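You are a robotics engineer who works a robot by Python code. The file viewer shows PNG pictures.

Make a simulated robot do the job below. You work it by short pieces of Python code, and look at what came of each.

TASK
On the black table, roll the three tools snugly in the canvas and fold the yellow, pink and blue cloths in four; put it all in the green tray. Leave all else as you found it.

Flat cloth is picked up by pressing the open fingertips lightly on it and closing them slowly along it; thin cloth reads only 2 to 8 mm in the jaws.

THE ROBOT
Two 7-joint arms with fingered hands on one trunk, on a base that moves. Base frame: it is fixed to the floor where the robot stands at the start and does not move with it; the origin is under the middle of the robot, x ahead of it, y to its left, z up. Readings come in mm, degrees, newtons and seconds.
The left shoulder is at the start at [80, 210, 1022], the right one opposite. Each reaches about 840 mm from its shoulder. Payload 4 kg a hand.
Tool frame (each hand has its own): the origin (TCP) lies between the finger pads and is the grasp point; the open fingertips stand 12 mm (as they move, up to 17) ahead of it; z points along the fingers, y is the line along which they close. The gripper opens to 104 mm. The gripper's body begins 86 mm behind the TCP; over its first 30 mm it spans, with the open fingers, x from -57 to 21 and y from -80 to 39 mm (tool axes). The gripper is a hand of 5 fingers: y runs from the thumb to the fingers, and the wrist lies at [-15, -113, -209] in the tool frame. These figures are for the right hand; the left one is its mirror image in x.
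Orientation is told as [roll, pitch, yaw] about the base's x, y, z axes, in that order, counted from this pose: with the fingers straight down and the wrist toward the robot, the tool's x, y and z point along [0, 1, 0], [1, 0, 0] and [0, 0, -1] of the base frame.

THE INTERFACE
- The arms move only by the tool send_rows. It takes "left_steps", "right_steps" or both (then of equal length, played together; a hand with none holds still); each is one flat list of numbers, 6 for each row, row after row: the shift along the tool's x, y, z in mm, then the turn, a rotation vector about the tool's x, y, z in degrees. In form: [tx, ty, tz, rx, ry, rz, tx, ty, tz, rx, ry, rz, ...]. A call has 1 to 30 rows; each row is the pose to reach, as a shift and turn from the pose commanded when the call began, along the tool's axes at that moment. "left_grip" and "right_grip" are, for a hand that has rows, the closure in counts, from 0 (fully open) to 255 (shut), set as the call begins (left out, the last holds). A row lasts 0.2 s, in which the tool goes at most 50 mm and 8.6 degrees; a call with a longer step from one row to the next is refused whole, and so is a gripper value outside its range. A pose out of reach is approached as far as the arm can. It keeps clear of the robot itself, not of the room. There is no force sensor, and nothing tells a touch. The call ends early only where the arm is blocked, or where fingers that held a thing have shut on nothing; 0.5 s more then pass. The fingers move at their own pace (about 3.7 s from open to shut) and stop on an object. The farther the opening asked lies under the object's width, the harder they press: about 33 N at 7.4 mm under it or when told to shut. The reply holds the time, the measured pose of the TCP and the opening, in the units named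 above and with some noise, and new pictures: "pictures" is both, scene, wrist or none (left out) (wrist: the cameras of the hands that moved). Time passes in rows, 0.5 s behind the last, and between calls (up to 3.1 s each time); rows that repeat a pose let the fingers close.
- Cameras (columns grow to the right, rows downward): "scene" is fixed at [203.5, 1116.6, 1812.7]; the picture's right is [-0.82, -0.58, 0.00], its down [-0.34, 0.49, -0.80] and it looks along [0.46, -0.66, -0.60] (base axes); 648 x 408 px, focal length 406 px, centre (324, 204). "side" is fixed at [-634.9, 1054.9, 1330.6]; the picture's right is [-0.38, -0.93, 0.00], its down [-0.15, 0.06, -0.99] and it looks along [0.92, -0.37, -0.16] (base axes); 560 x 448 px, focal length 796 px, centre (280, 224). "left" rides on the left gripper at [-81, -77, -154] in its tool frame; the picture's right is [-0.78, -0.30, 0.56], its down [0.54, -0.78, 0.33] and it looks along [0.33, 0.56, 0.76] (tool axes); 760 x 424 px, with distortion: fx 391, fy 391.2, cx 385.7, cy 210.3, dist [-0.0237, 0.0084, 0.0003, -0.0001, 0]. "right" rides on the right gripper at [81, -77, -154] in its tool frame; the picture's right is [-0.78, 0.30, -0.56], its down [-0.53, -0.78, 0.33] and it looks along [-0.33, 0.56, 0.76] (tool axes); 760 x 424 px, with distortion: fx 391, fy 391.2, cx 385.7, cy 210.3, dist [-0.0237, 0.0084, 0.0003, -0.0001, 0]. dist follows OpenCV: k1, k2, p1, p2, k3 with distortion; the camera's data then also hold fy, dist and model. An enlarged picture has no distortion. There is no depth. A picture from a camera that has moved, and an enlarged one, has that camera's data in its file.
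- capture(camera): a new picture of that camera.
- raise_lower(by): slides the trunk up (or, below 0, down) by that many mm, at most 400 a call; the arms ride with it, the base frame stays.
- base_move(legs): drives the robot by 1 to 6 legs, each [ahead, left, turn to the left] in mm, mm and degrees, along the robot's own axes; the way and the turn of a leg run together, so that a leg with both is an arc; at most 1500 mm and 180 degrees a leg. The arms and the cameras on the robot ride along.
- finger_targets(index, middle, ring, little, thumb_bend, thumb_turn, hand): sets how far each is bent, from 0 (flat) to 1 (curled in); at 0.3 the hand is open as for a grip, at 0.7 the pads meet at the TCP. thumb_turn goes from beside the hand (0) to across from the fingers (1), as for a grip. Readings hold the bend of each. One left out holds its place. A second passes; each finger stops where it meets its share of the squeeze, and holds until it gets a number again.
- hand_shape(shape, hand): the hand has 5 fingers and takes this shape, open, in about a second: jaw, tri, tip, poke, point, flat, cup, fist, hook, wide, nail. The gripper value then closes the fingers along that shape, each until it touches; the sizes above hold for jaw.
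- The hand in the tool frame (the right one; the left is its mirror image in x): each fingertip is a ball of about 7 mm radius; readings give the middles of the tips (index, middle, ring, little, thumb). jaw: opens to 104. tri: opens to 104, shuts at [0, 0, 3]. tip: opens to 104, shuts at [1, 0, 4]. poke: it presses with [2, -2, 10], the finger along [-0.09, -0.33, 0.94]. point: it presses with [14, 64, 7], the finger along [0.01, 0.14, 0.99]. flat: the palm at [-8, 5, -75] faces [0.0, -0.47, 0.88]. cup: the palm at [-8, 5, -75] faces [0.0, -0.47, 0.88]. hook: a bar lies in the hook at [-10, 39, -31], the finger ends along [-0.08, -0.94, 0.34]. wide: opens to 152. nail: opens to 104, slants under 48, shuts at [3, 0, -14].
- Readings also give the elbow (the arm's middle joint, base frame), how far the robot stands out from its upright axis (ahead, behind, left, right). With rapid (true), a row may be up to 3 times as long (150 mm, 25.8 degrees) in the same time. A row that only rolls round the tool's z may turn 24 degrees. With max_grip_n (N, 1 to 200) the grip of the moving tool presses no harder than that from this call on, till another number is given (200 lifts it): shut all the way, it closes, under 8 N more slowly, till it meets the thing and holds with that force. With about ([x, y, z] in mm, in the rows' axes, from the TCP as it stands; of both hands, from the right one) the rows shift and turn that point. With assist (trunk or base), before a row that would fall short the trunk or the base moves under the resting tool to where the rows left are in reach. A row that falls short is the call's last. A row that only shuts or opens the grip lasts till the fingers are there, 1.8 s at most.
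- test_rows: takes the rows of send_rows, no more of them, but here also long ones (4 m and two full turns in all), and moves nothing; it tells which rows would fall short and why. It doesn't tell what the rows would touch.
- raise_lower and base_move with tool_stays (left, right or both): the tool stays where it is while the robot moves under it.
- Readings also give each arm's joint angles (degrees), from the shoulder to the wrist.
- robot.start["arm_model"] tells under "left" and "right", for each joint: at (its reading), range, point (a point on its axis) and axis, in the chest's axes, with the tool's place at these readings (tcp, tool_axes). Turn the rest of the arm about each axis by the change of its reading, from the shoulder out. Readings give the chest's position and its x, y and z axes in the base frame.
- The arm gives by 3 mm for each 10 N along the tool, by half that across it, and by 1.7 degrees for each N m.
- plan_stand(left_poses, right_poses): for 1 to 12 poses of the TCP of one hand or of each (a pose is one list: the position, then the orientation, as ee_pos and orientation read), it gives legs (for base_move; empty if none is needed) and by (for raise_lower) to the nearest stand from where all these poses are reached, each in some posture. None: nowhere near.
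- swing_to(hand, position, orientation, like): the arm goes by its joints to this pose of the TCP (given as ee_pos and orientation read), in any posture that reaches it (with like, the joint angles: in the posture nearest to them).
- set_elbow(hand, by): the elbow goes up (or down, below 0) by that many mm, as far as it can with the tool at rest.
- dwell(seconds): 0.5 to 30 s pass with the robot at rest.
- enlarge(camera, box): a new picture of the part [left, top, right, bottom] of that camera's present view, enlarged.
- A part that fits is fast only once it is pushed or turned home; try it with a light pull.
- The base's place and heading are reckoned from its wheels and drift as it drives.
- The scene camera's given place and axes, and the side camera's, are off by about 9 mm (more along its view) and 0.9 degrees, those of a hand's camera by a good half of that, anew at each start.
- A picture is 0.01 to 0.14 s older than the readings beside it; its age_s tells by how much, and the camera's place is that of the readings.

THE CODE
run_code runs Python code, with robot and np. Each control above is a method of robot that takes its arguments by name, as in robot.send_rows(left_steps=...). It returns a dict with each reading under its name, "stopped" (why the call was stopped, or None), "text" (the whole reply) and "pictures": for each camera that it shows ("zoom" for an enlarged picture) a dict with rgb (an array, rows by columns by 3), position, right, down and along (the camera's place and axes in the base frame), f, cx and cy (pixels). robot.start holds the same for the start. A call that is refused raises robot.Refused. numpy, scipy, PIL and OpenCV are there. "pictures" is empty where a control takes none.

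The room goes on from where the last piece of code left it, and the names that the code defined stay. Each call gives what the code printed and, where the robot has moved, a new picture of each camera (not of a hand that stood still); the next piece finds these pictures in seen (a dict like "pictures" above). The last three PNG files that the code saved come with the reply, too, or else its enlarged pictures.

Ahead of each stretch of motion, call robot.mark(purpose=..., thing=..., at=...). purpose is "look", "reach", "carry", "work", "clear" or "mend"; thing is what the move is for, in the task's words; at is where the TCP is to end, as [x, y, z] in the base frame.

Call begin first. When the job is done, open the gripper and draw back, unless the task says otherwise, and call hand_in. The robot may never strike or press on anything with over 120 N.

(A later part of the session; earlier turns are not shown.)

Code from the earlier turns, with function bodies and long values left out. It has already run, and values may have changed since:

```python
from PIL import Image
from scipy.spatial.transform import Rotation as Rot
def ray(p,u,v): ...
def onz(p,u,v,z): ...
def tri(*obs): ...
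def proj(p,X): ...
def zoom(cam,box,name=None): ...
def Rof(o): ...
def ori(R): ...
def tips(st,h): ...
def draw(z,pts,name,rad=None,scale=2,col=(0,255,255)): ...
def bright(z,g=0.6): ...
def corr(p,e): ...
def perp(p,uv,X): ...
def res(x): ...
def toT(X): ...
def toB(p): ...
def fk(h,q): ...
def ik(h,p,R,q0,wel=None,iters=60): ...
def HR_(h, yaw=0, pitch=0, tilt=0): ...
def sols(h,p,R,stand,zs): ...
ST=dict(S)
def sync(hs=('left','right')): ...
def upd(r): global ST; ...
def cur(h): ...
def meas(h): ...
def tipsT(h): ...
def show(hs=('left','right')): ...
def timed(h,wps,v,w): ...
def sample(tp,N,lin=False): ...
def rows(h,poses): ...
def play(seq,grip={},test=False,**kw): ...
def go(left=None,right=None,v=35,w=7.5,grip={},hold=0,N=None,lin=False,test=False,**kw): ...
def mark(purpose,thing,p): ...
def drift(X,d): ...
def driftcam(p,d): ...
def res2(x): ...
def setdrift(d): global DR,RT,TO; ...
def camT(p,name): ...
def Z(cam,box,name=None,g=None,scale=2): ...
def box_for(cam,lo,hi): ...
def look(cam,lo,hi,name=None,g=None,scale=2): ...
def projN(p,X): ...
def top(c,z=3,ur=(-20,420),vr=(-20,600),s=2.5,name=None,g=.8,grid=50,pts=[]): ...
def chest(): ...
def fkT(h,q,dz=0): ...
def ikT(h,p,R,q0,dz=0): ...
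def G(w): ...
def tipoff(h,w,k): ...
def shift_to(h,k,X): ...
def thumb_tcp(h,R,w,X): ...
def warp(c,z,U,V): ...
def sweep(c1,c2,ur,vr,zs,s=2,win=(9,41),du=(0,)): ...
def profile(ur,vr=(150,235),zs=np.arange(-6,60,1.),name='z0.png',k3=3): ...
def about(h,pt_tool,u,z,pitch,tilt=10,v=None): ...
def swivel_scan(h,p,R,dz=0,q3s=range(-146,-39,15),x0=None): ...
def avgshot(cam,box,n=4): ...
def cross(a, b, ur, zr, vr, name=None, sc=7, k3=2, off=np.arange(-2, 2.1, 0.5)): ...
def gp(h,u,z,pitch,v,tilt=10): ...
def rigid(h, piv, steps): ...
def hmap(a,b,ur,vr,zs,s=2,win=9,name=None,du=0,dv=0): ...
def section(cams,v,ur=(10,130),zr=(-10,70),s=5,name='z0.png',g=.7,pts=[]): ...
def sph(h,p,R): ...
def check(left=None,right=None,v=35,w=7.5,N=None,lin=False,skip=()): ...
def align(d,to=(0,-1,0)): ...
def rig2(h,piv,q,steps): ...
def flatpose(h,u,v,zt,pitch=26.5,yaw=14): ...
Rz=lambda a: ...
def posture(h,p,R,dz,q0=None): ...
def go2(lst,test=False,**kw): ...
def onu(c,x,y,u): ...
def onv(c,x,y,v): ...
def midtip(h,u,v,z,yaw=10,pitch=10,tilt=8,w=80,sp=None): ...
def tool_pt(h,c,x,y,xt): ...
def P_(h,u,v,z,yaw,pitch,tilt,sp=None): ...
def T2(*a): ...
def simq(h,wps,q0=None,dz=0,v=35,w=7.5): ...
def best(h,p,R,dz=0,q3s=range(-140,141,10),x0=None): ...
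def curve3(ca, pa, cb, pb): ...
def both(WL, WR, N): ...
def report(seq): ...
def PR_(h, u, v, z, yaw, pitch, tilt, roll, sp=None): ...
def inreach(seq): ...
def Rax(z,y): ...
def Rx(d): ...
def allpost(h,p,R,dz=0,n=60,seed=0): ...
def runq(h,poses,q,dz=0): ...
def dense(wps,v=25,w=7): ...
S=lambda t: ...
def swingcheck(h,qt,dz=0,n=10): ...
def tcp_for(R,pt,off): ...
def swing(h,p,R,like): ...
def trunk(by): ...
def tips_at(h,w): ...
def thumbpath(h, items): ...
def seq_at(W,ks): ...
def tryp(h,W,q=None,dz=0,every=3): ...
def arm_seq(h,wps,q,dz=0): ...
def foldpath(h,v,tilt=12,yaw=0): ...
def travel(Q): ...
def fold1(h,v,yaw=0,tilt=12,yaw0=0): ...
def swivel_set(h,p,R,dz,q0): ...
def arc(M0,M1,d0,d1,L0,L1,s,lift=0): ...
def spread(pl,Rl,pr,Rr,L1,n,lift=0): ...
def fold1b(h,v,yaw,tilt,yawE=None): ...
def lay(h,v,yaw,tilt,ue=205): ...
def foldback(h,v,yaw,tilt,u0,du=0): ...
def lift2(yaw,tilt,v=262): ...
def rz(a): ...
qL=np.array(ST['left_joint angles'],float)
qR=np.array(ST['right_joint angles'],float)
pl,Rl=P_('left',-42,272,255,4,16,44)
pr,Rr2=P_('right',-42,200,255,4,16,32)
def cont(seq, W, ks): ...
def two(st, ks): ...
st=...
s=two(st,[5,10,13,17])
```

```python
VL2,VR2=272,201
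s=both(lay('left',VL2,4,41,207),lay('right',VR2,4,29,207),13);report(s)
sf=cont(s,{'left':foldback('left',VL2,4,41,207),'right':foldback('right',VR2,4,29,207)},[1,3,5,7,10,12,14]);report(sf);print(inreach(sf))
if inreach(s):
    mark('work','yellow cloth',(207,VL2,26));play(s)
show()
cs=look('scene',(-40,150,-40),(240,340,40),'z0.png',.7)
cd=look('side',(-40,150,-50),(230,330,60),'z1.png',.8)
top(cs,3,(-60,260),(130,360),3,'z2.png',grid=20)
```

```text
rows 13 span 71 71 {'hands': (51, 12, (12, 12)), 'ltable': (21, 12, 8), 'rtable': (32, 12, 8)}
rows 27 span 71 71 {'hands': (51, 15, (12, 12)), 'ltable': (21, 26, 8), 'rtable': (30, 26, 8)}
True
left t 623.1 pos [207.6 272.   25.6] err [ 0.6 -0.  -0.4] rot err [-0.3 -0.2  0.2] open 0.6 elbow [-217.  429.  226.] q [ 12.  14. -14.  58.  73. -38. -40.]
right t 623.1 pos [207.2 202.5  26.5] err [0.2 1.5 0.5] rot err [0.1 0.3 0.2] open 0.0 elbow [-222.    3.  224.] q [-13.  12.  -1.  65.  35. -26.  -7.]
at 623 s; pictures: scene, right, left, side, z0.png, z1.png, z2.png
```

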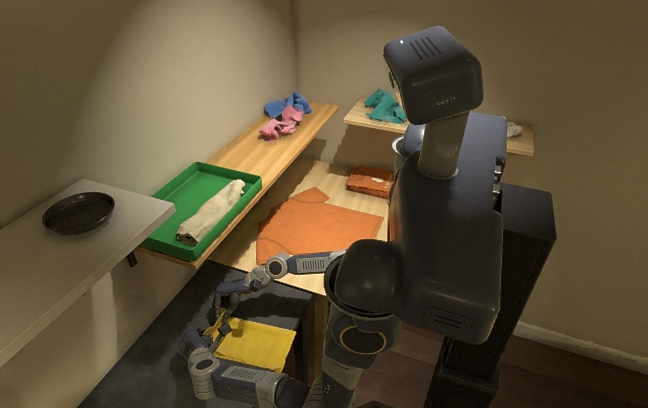

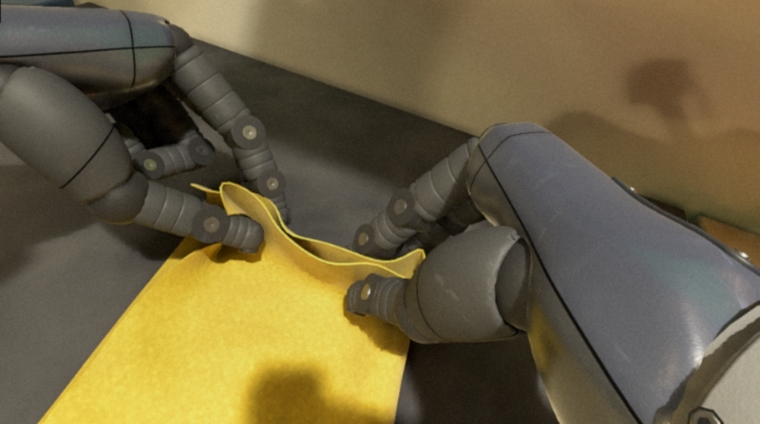

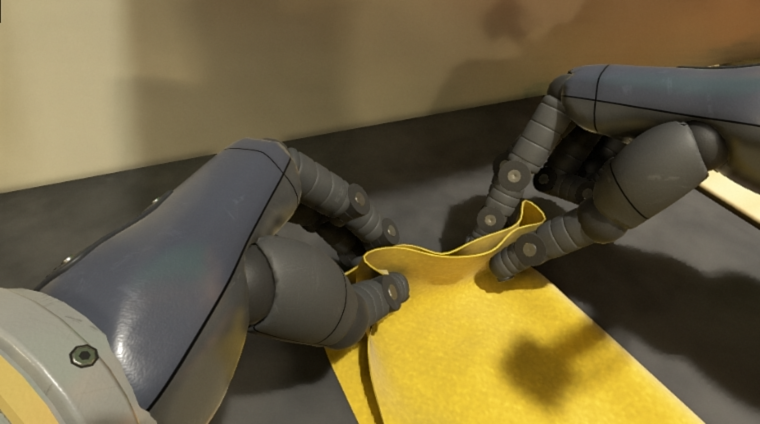

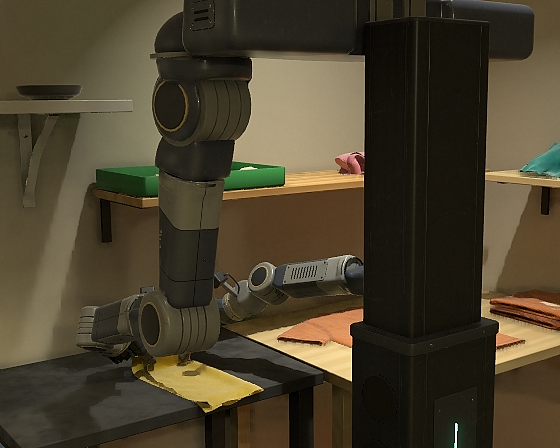

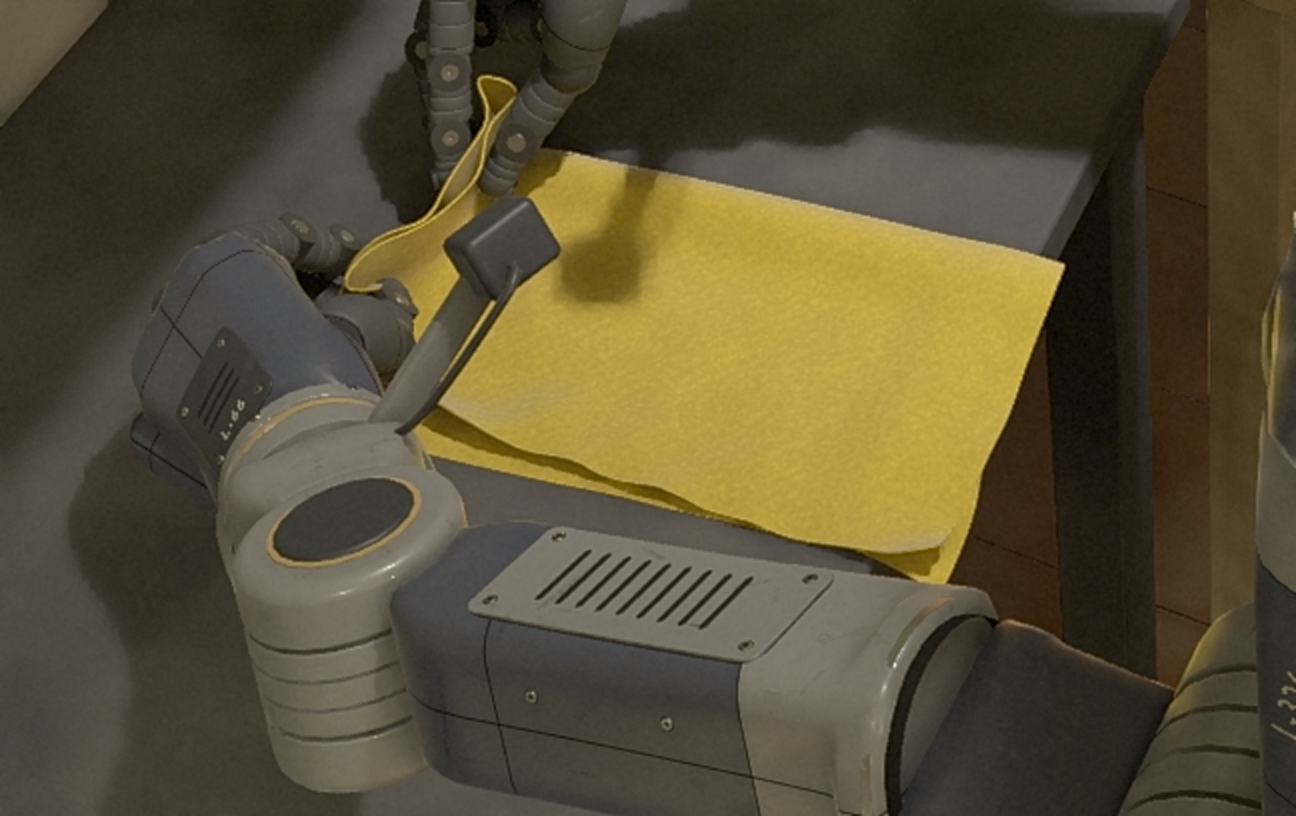

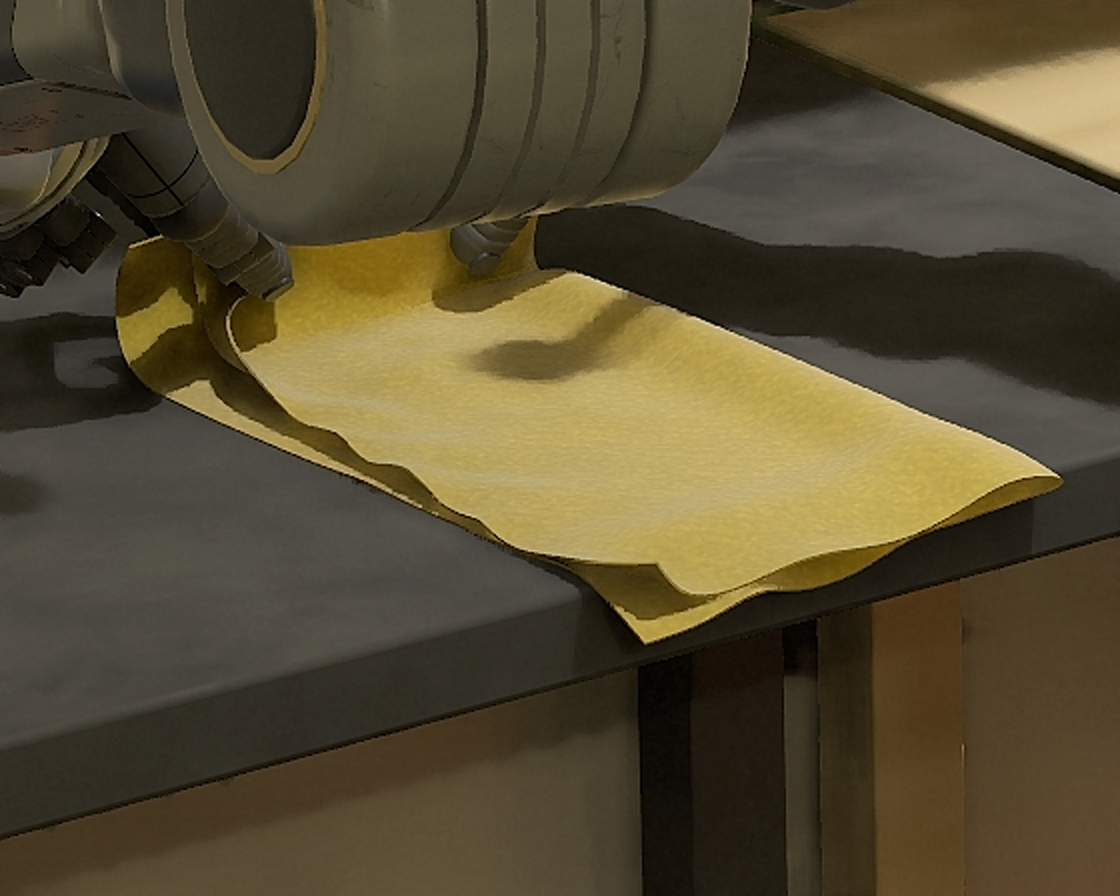

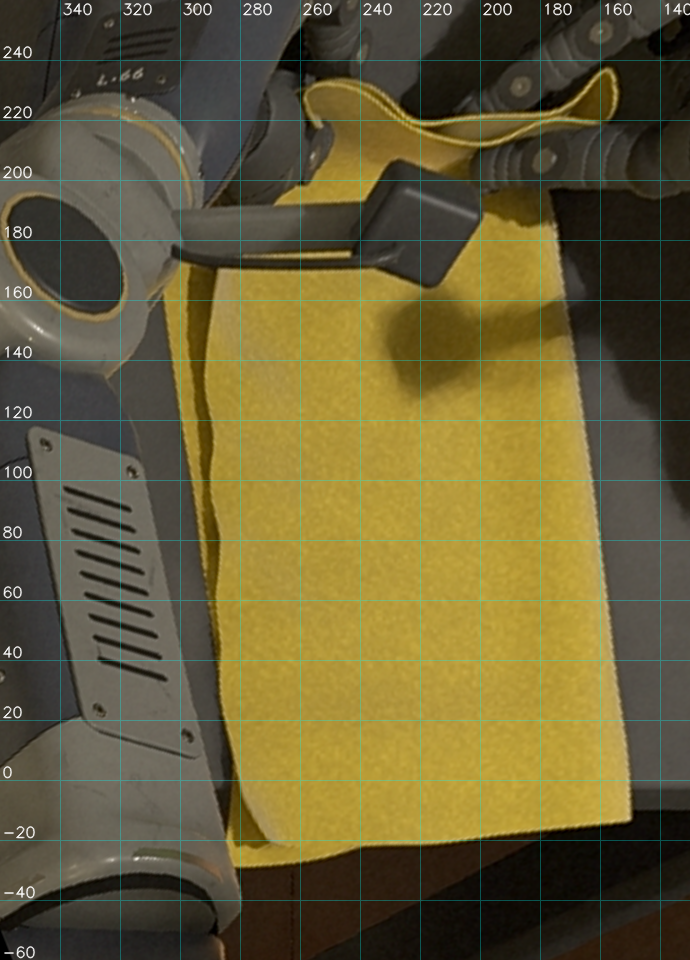

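```python
def fb2(h,v0,v1,u0,u1,y0,y1,tilt):
    out=[]
    for (u,z,pit) in [(205,30,12),(195,54,14),(160,88,18),(107,98,24),(52,68,32),(16,38,38),(2,23,40)]:
        f=(205-u)/203.
        out.append(P_(h,u0+(u1-u0)*f,v0+(v1-v0)*f,z,y0+(y1-y0)*f,pit,tilt))
    return out
s=seq_at({'left':fb2('left',272,248,207,-1,4,-4,41),'right':fb2('right',201,178.5,207,14,4,12,29)},[1,3,5,7,10,12,14]);report(s)
if inreach(s):
    mark('work','yellow cloth',(-1,248,23));play(s)
show()
cs=look('scene',(-50,130,-40),(140,320,40),'z0.png',.7)
cd=look('side',(-50,130,-40),(130,310,50),'z1.png',.8)
cr=look('right',(-40,140,-10),(40,300,50),None,.8)
cl=look('left',(-40,140,-10),(40,300,50),'z2.png',.8)
```

```text
rows 14 span 71 71 {'hands': (51, 6, (12, 12)), 'ltable': (21, 13, 8), 'rtable': (30, 13, 8)}
left t 626.6 pos [ -1.7 248.1  22.9] err [-0.7  0.1 -0.1] rot err [0.2 0.2 0.3] open 0.0 elbow [-411.  339.  269.] q [  28.  -29.  -13.   71.  121.  -53. -118.]
right t 626.6 pos [ 13.1 178.6  23.4] err [-0.9  0.1  0.4] rot err [ 0.3 -0.1 -0.1] open 0.0 elbow [-404.   -3.  257.] q [   3.  -24.   -8.   75.  129.  -40. -123.]
at 627 s; pictures: scene, right, left, side, z0.png, z1.png, z2.png
```

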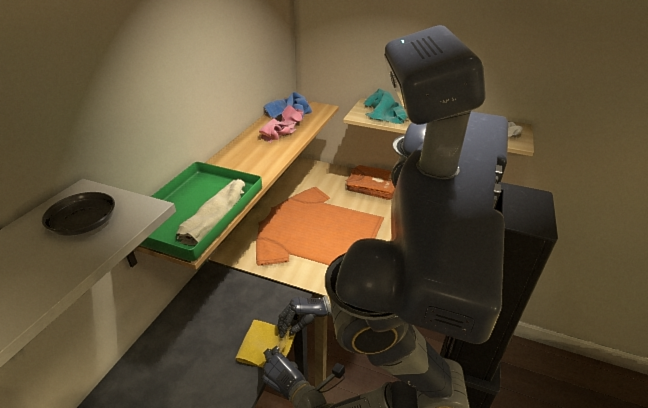

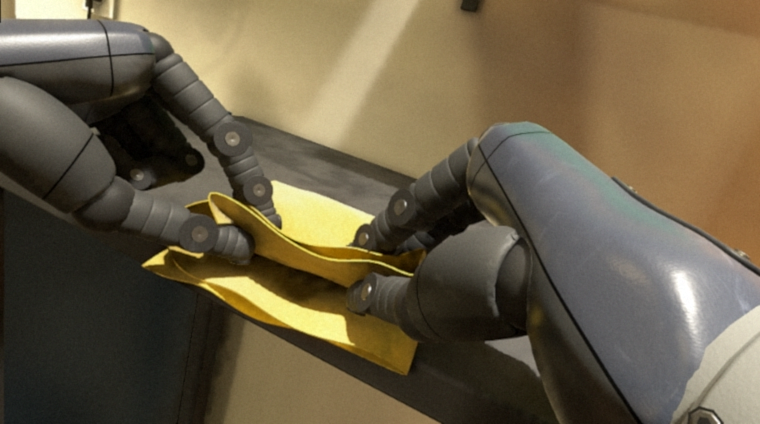

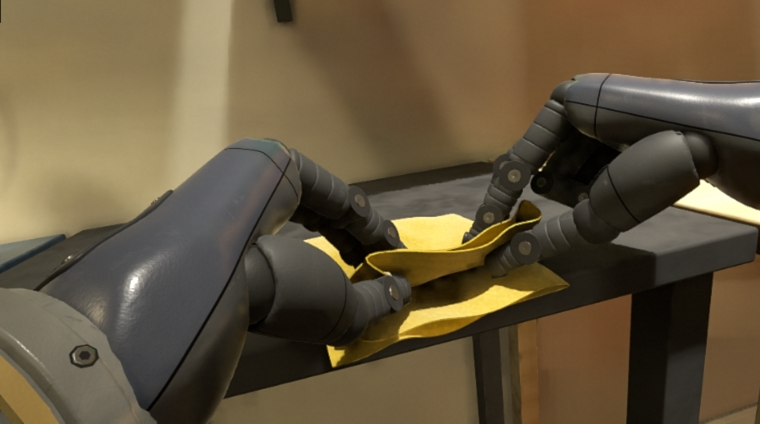

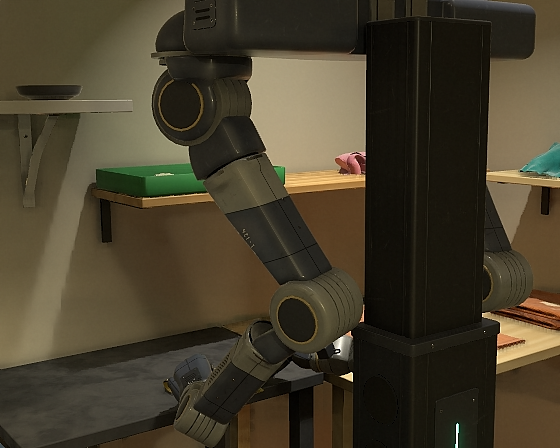

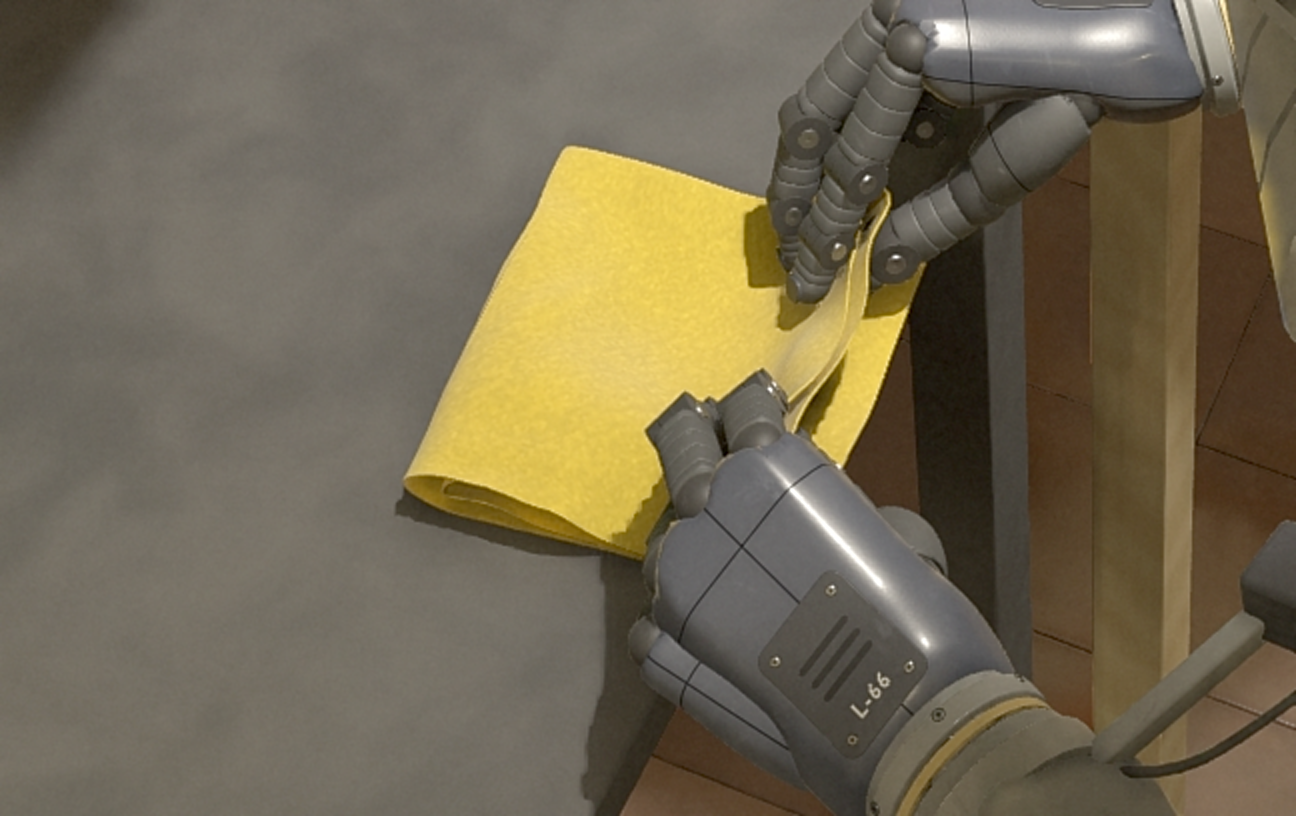

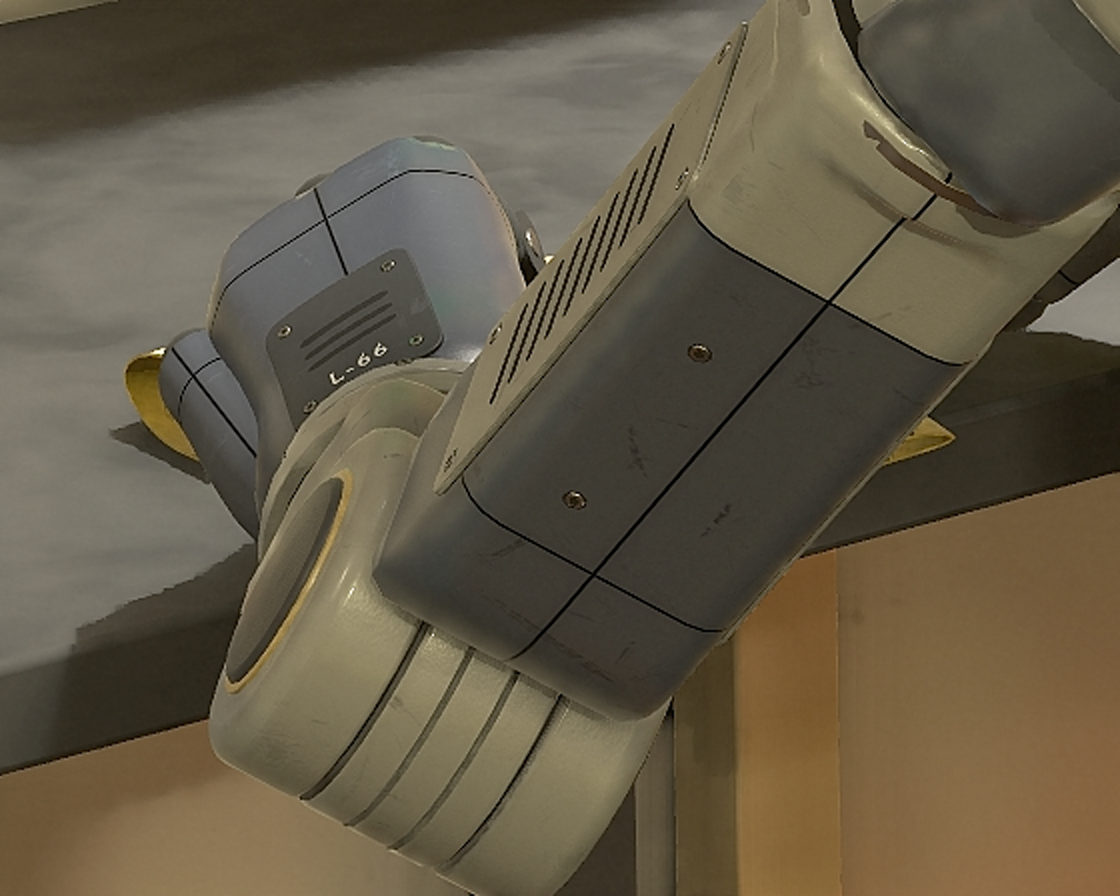

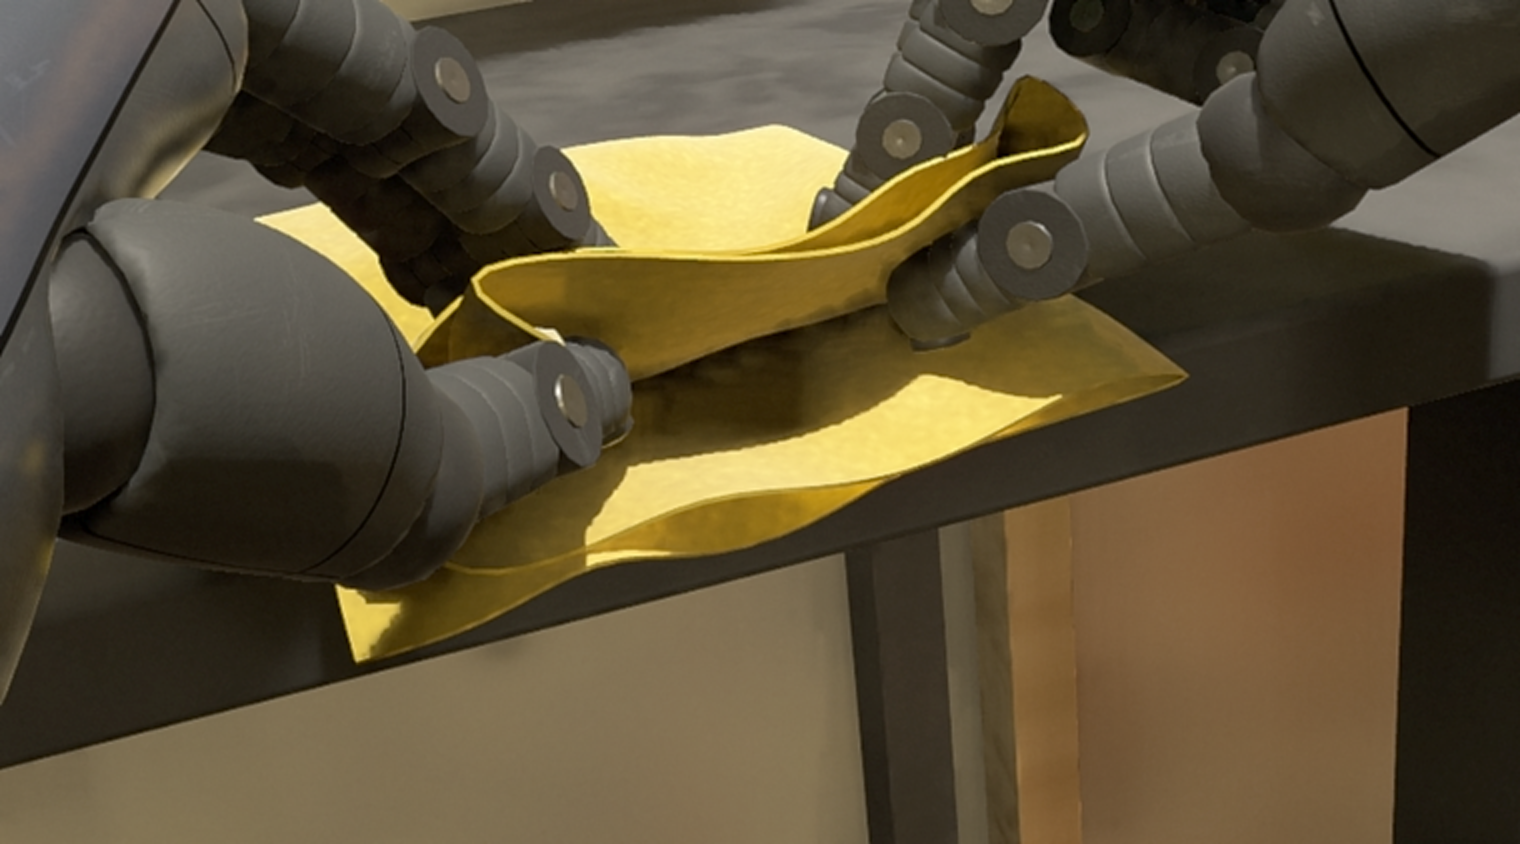

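```python
Image.fromarray(bright(cr,.8)['rgb']).resize((1520,848),Image.BICUBIC).save('z1.png')
top(cs,10,(-60,150),(120,320),4,'z2.png',grid=20)
print('low right',T2((cl,1188,376),(cd,955,437)),onz(cl,1188/2,376/2,0))
print('held apex',T2((cl,1075,110),(cs,888,192)))
print('fold right',onz(cs,568/2,147/2,18),'fold left',T2((cs,403,482),(cd,125,380)))
print(tipsT('left'),tipsT('right'))
```

```text
low right (array([ -0.2, 141.1,  -5.9]), [1.3, 1.3]) [ -9.7 149.7   0. ]
held apex (array([ -3.9, 162.6,  44.4]), [1.3, 1.3])
fold right [113.7 167.9  18. ] fold left (array([102.1, 294.5,  11.1]), [0.2, 0.2])
[[  2.8 239.4  29.8]
 [  7.9 252.5  20.7]
 [-30.8 307.6  46.3]
 [-29.9 320.7  41.2]
 [ -6.7 243.7  17.4]] [[ 11.  191.5  27.5]
 [ 23.5 176.5  18.8]
 [ -7.6 118.6  55.2]
 [ -4.7 107.1  53.2]
 [  5.8 181.5  14.1]]
at 627 s; pictures: z1.png, z2.png
```

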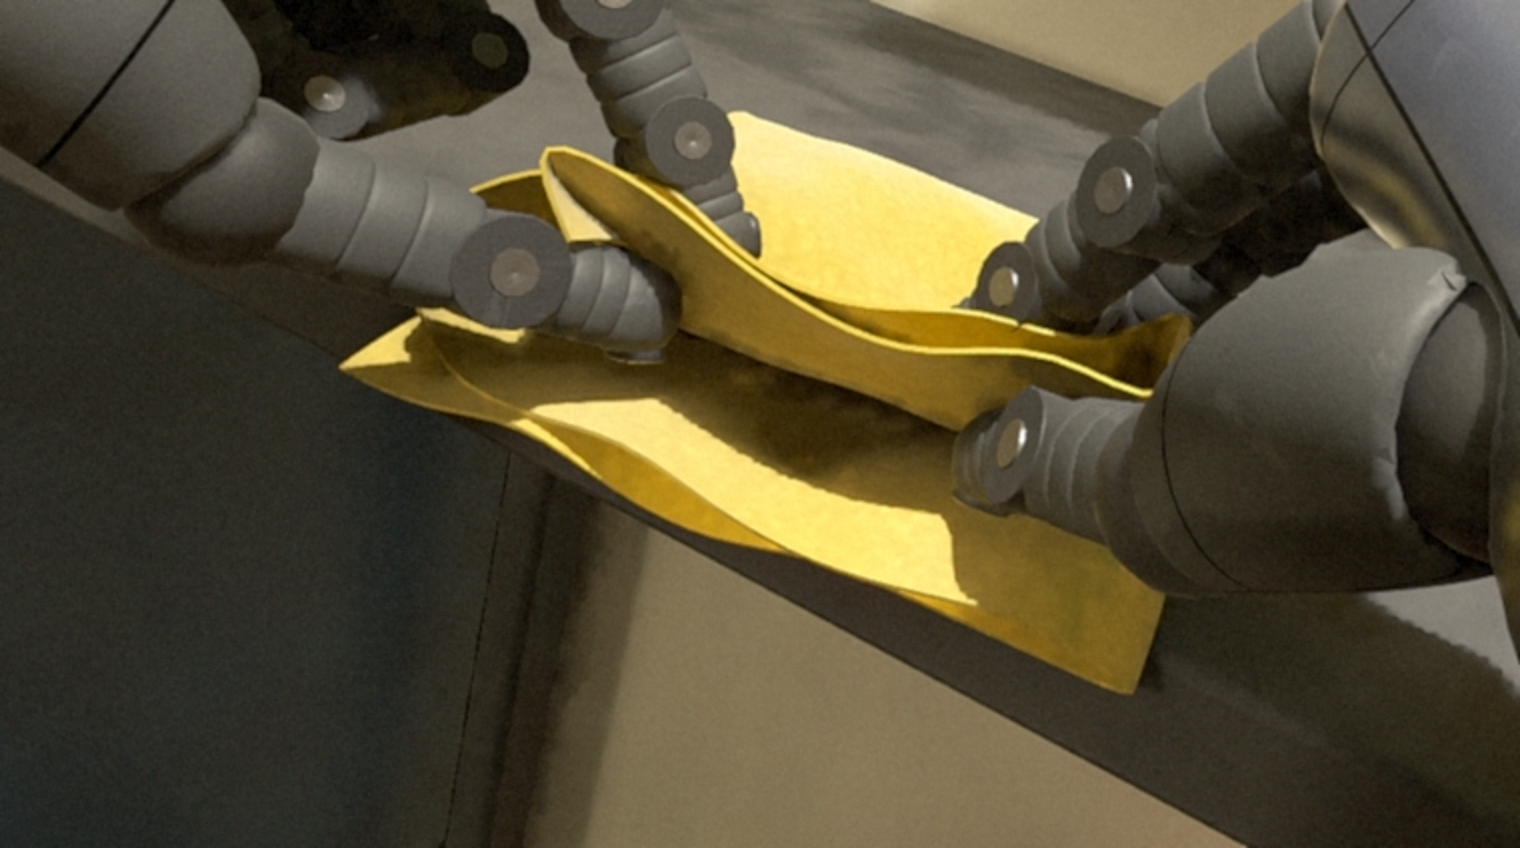

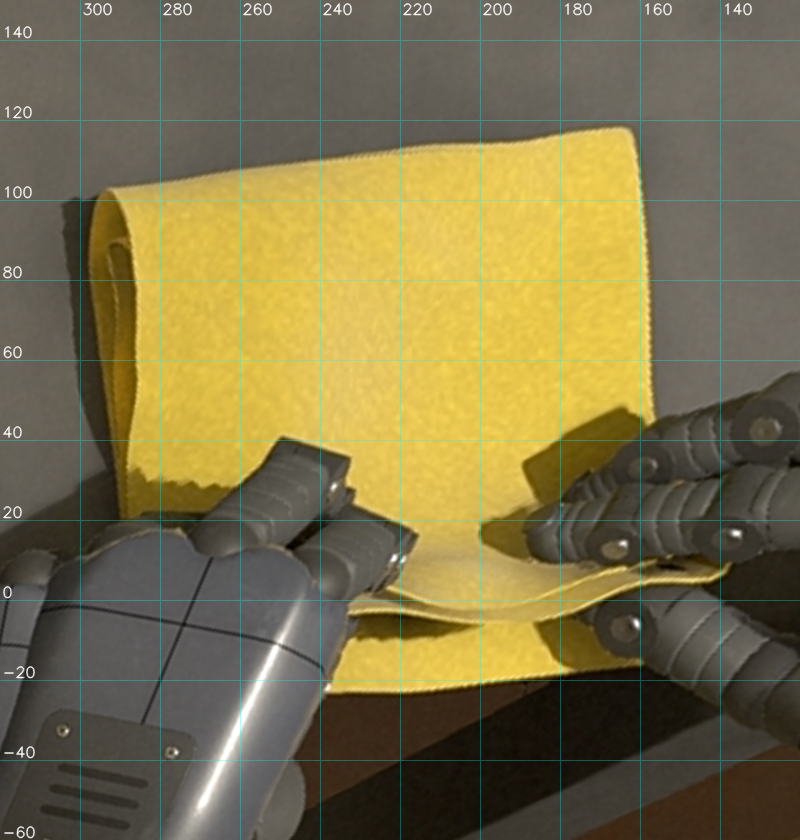

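```python
print('low right',T2((cl,1188,376),(cr,1132,694)),'low left',T2((cl,358,662),(cr,340,368)))
print('flap bend',T2((cl,480,272),(cr,550,152)),'outer corner',T2((cl,418,352),(cr,472,191)))
E=np.array(curve3(cr,[(560,150),(640,188),(720,250),(800,308),(880,345),(960,351),(1040,355),(1140,393)],cl,[(480,272),(520,259),(620,254),(760,257),(860,248),(920,215),(980,170),(1075,148),(1087,125)]));print(E)
L=np.array(curve3(cr,[(450,375),(540,418),(620,445),(720,510),(810,558),(900,592),(1000,610)],cl,[(440,570),(590,550),(700,505),(800,487),(900,475),(1000,435),(1100,390),(1188,376)]));print(L)
```

```text
low right (array([ -9.1, 148.6,  -1.7]), [1.1, 1.1]) low left (array([-26.2, 280.4,  -2.2]), [0.5, 0.5])
flap bend (array([-15.6, 256.4,  41.6]), [0.6, 0.6]) outer corner (array([-19.3, 266. ,  33.2]), [1.5, 1.5])
[[-22.2 249.1  45.    0. ]
 [-14.2 240.7  40.8   0. ]
 [-43.9 205.9  51.3   0. ]
 [-20.6 207.   36.8   0. ]
 [ -6.2 200.5  29.9   0.6]
 [ 23.9 199.   18.9   0. ]
 [ 75.9 199.5   0.4   0. ]
 [ 25.9 167.1  24.2   0. ]]
[[-32.1 253.1  10.2   0. ]
 [-40.  229.7  16.9   0. ]
 [-25.6 227.4   7.8   0. ]
 [-26.4 208.8   6.4   0. ]
 [-52.1 181.8  26.5   0.1]
 [-42.6 174.3  20.4   0.1]
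 [ 39.9 182.3 -36.5   0. ]]
at 627 s; pictures: none, as the robot has not moved
```

```python
RL=cur('left')[1];RR=cur('right')[1]
tl=cur('left')[0]+RL@tips_at('left',0)[2];tr=cur('right')[0]+RR@tips_at('right',0)[2];print(tl,tr)
WL=thumbpath('left',[(tl+[0,1,0],RL,14),(tl+[-1,16,0],RL,31),(tl+[-5,38,0],RL,44),(tl+[-30,48,-2],RL,44)])
WR=thumbpath('right',[(tr+[0,-1,0],RR,14),(tr+[-10,-4,1],RR,31),(tr+[-34,-9,1],RR,44),(tr+[-50,-10,-6],RR,44)])
s=seq_at({'left':WL,'right':WR},[3,6,9,11]);report(s)
if inreach(s):
    mark('clear','yellow cloth',WL[-1][0]);play(s,{'left':G(44),'right':G(44)})
show();print(tipsT('left'),tipsT('right'))
cs=look('scene',(-50,130,-40),(140,320,40),'z0.png',.7)
cr=look('right',(-40,140,-10),(60,300,30),'z1.png',.8)
cl=look('left',(-40,140,-10),(60,300,30),'z2.png',.8)
```

```text
[ -5.5 245.7  16.1] [  9.4 179.   15.8]
rows 11 span 71 125 {'hands': (52, 0, (12, 12)), 'ltable': (22, 0, 8), 'rtable': (31, 0, 8)}
left t 629.4 pos [-14.6 297.5  35.3] err [-0.4  0.3  0.2] rot err [0.2 0.3 0.2] open 43.0 elbow [-418.  344.  272.] q [  24.  -30.   -2.   76.  116.  -59. -110.]
right t 629.4 pos [-20.3 172.2  31.2] err [-0.8  0.2  0.1] rot err [ 0.3 -0.1 -0. ] open 44.4 elbow [-431.   -4.  274.] q [   2.  -30.   -6.   79.  130.  -42. -124.]
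[[  6.8 289.4  56.8]
 [ 13.6 303.4  47. ]
 [-39.5 350.7  50.6]
 [-39.9 363.9  48.2]
 [-36.4 294.   14.2]] [[  0.2 185.6  50.5]
 [  6.9 171.8  43.9]
 [-38.6 118.3  54.1]
 [-36.3 105.5  53.4]
 [-41.8 169.1   8.9]]
at 629 s; pictures: scene, right, left, side, z0.png, z1.png, z2.png
```

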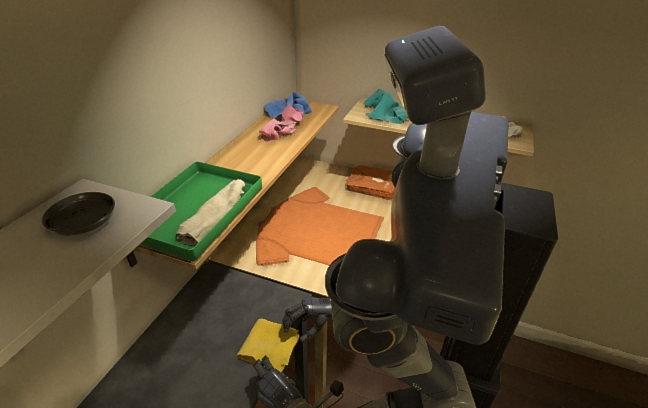

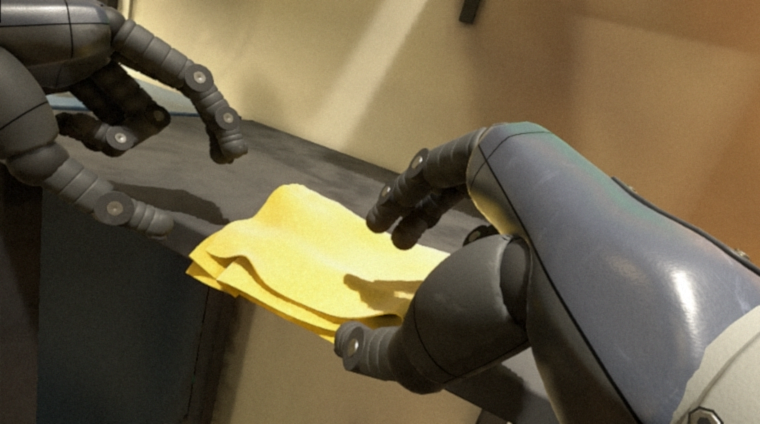

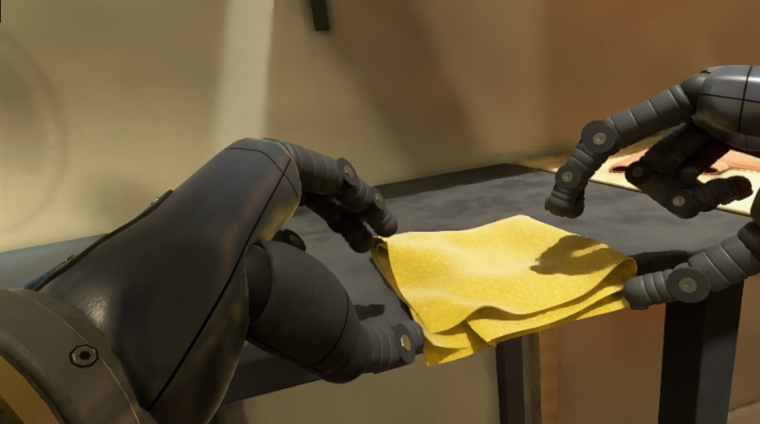

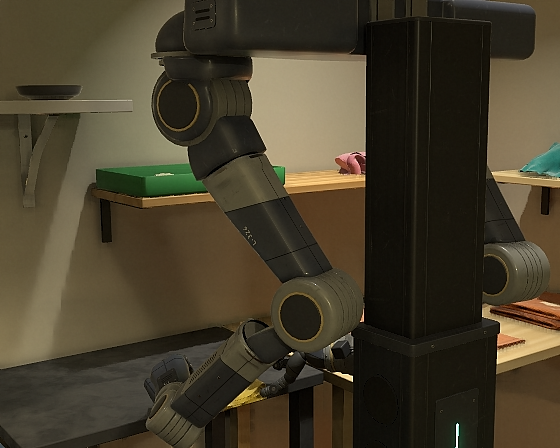

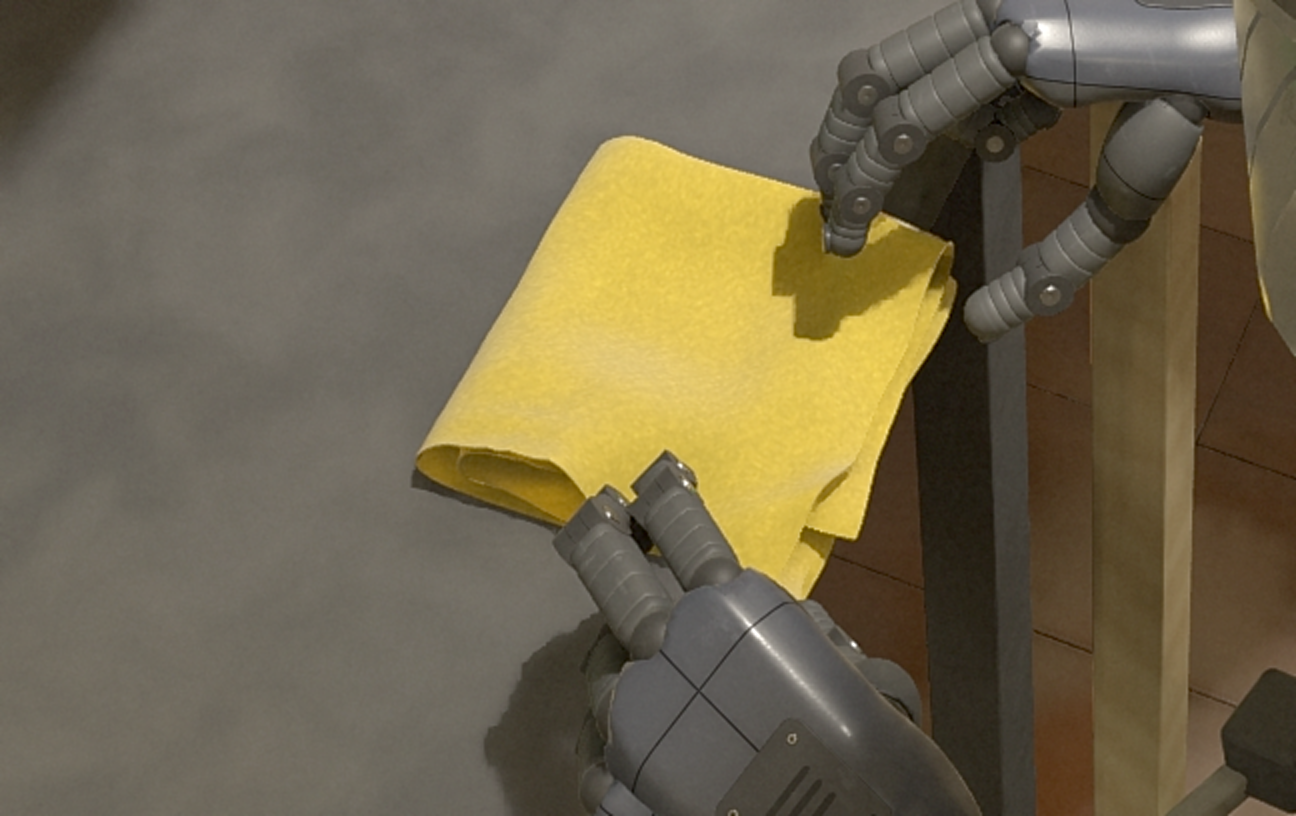

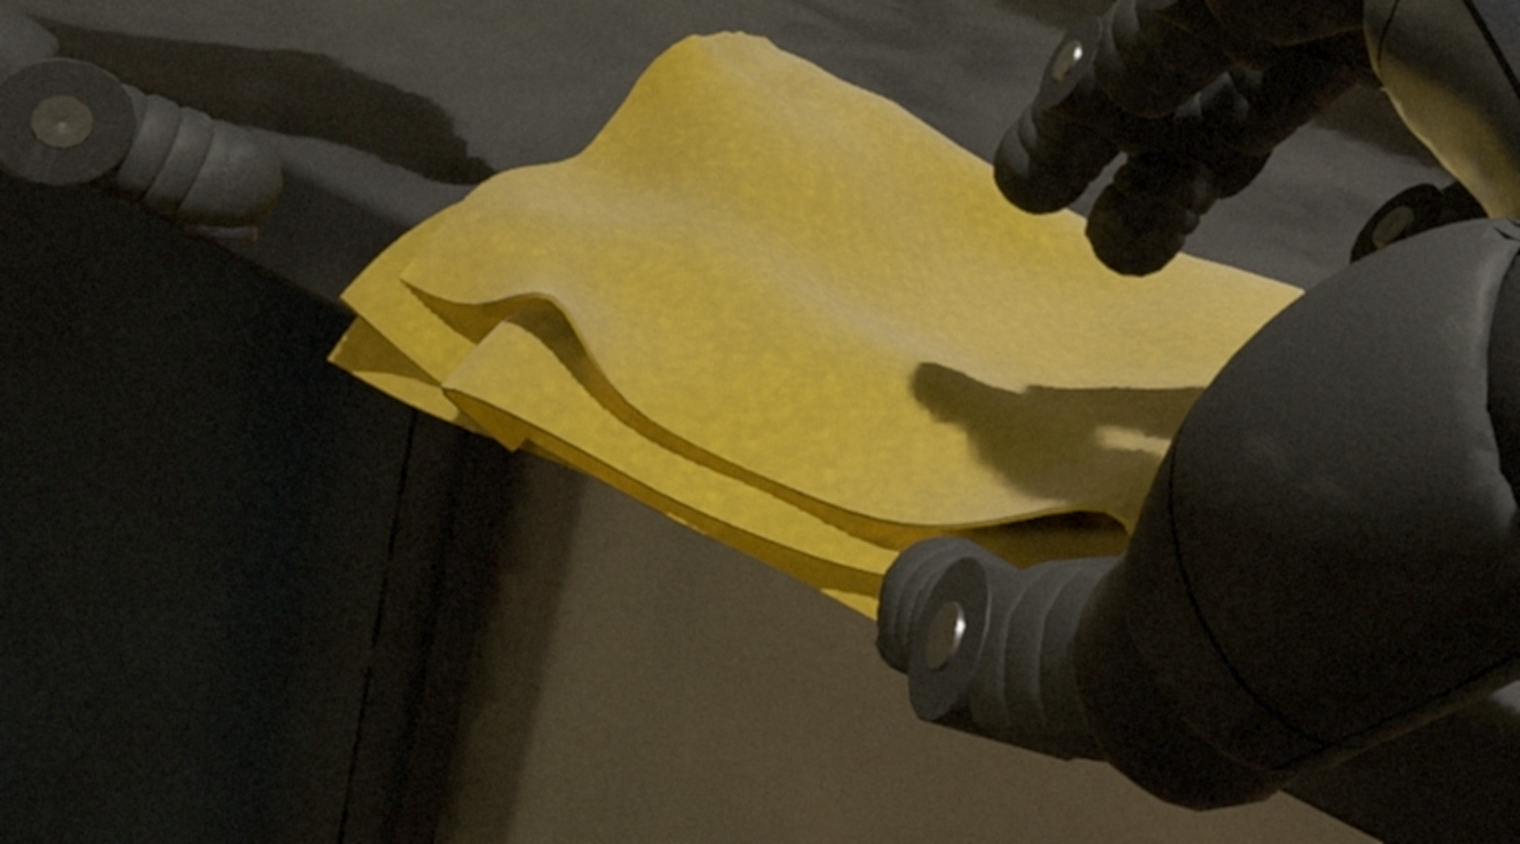

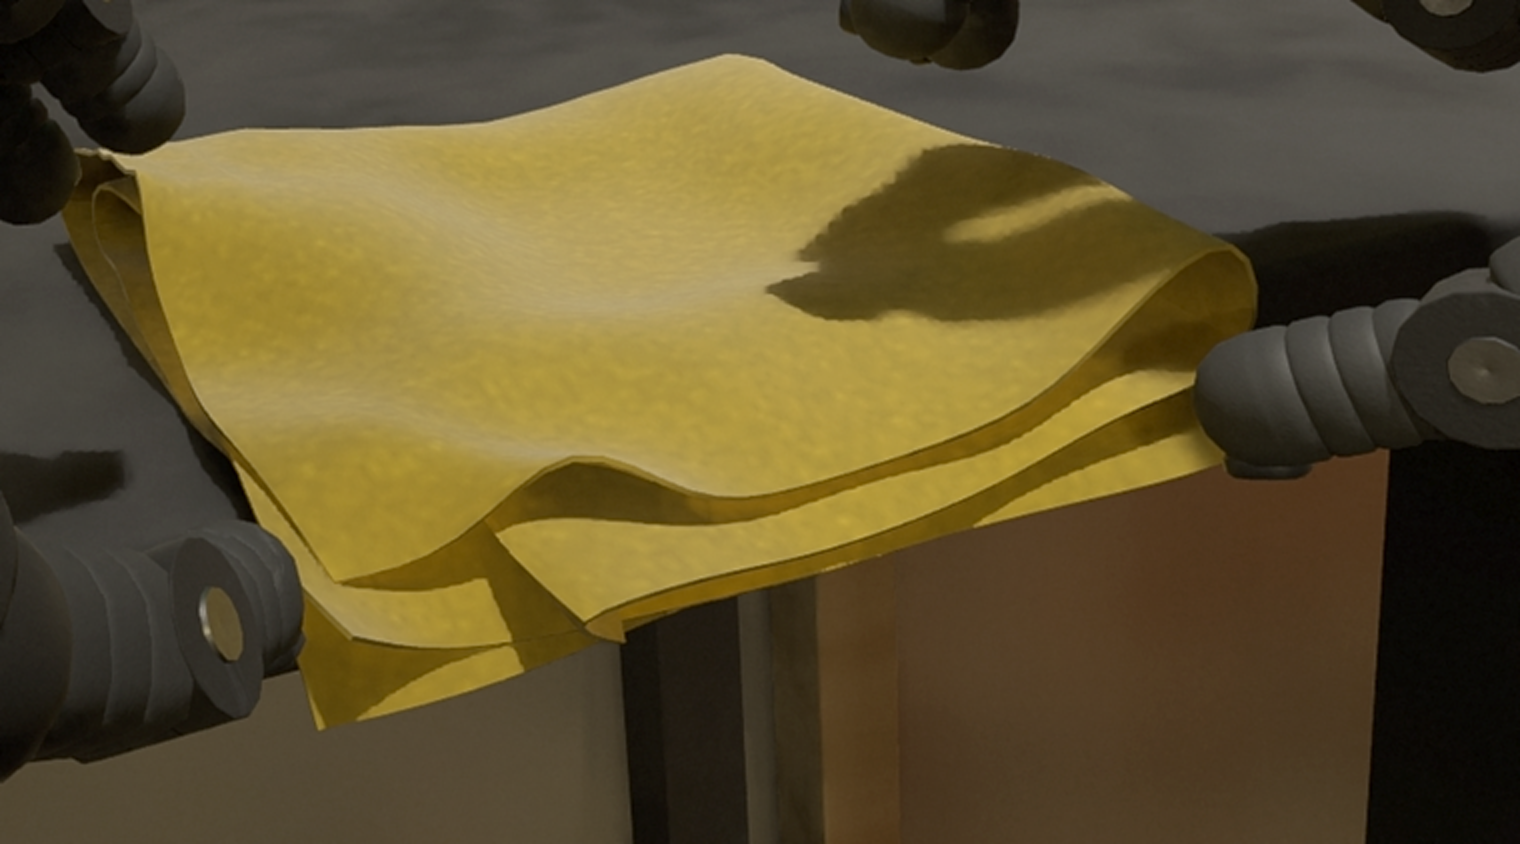

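```python
print('L1 corner',T2((cl,318,728),(cr,328,360)),'L2',T2((cl,352,637),(cr,341,298)),'L4',T2((cl,340,582),(cr,402,279)))
print('bend end',T2((cl,585,622),(cr,443,387)),'flap corner',T2((cl,623,642),(cr,515,451)),'bend top',T2((cl,497,532),(cr,505,320)),'wave',T2((cl,585,458),(cr,540,294)))
print('L4 right',T2((cl,1245,262),(cs,950,243)))
cl2=look('left',(-45,225,-12),(-5,290,22),'z0.png',.9)
cr2=look('right',(-45,215,-12),(-5,290,22),'z1.png',.9)
top(cs,6,(-60,150),(120,320),4,'z2.png',grid=20)
```

```text
L1 corner (array([-22.2, 282.8, -15.4]), [0.7, 0.7]) L2 (array([-26. , 278.7,  -1.6]), [0.5, 0.5]) L4 (array([-16.4, 276.7,  -0.6]), [0.3, 0.3])
bend end (array([-31.8, 253. ,  -3.1]), [0.5, 0.5]) flap corner (array([-23.9, 244.7, -13.2]), [0.6, 0.6]) bend top (array([-16.3, 256.5,   0.9]), [0.3, 0.3]) wave (array([-22. , 247.1,  11.3]), [0.5, 0.5])
L4 right (array([-21.7, 154.9,  16.7]), [1.4, 1.4])
at 629 s; pictures: z0.png, z1.png, z2.png
```

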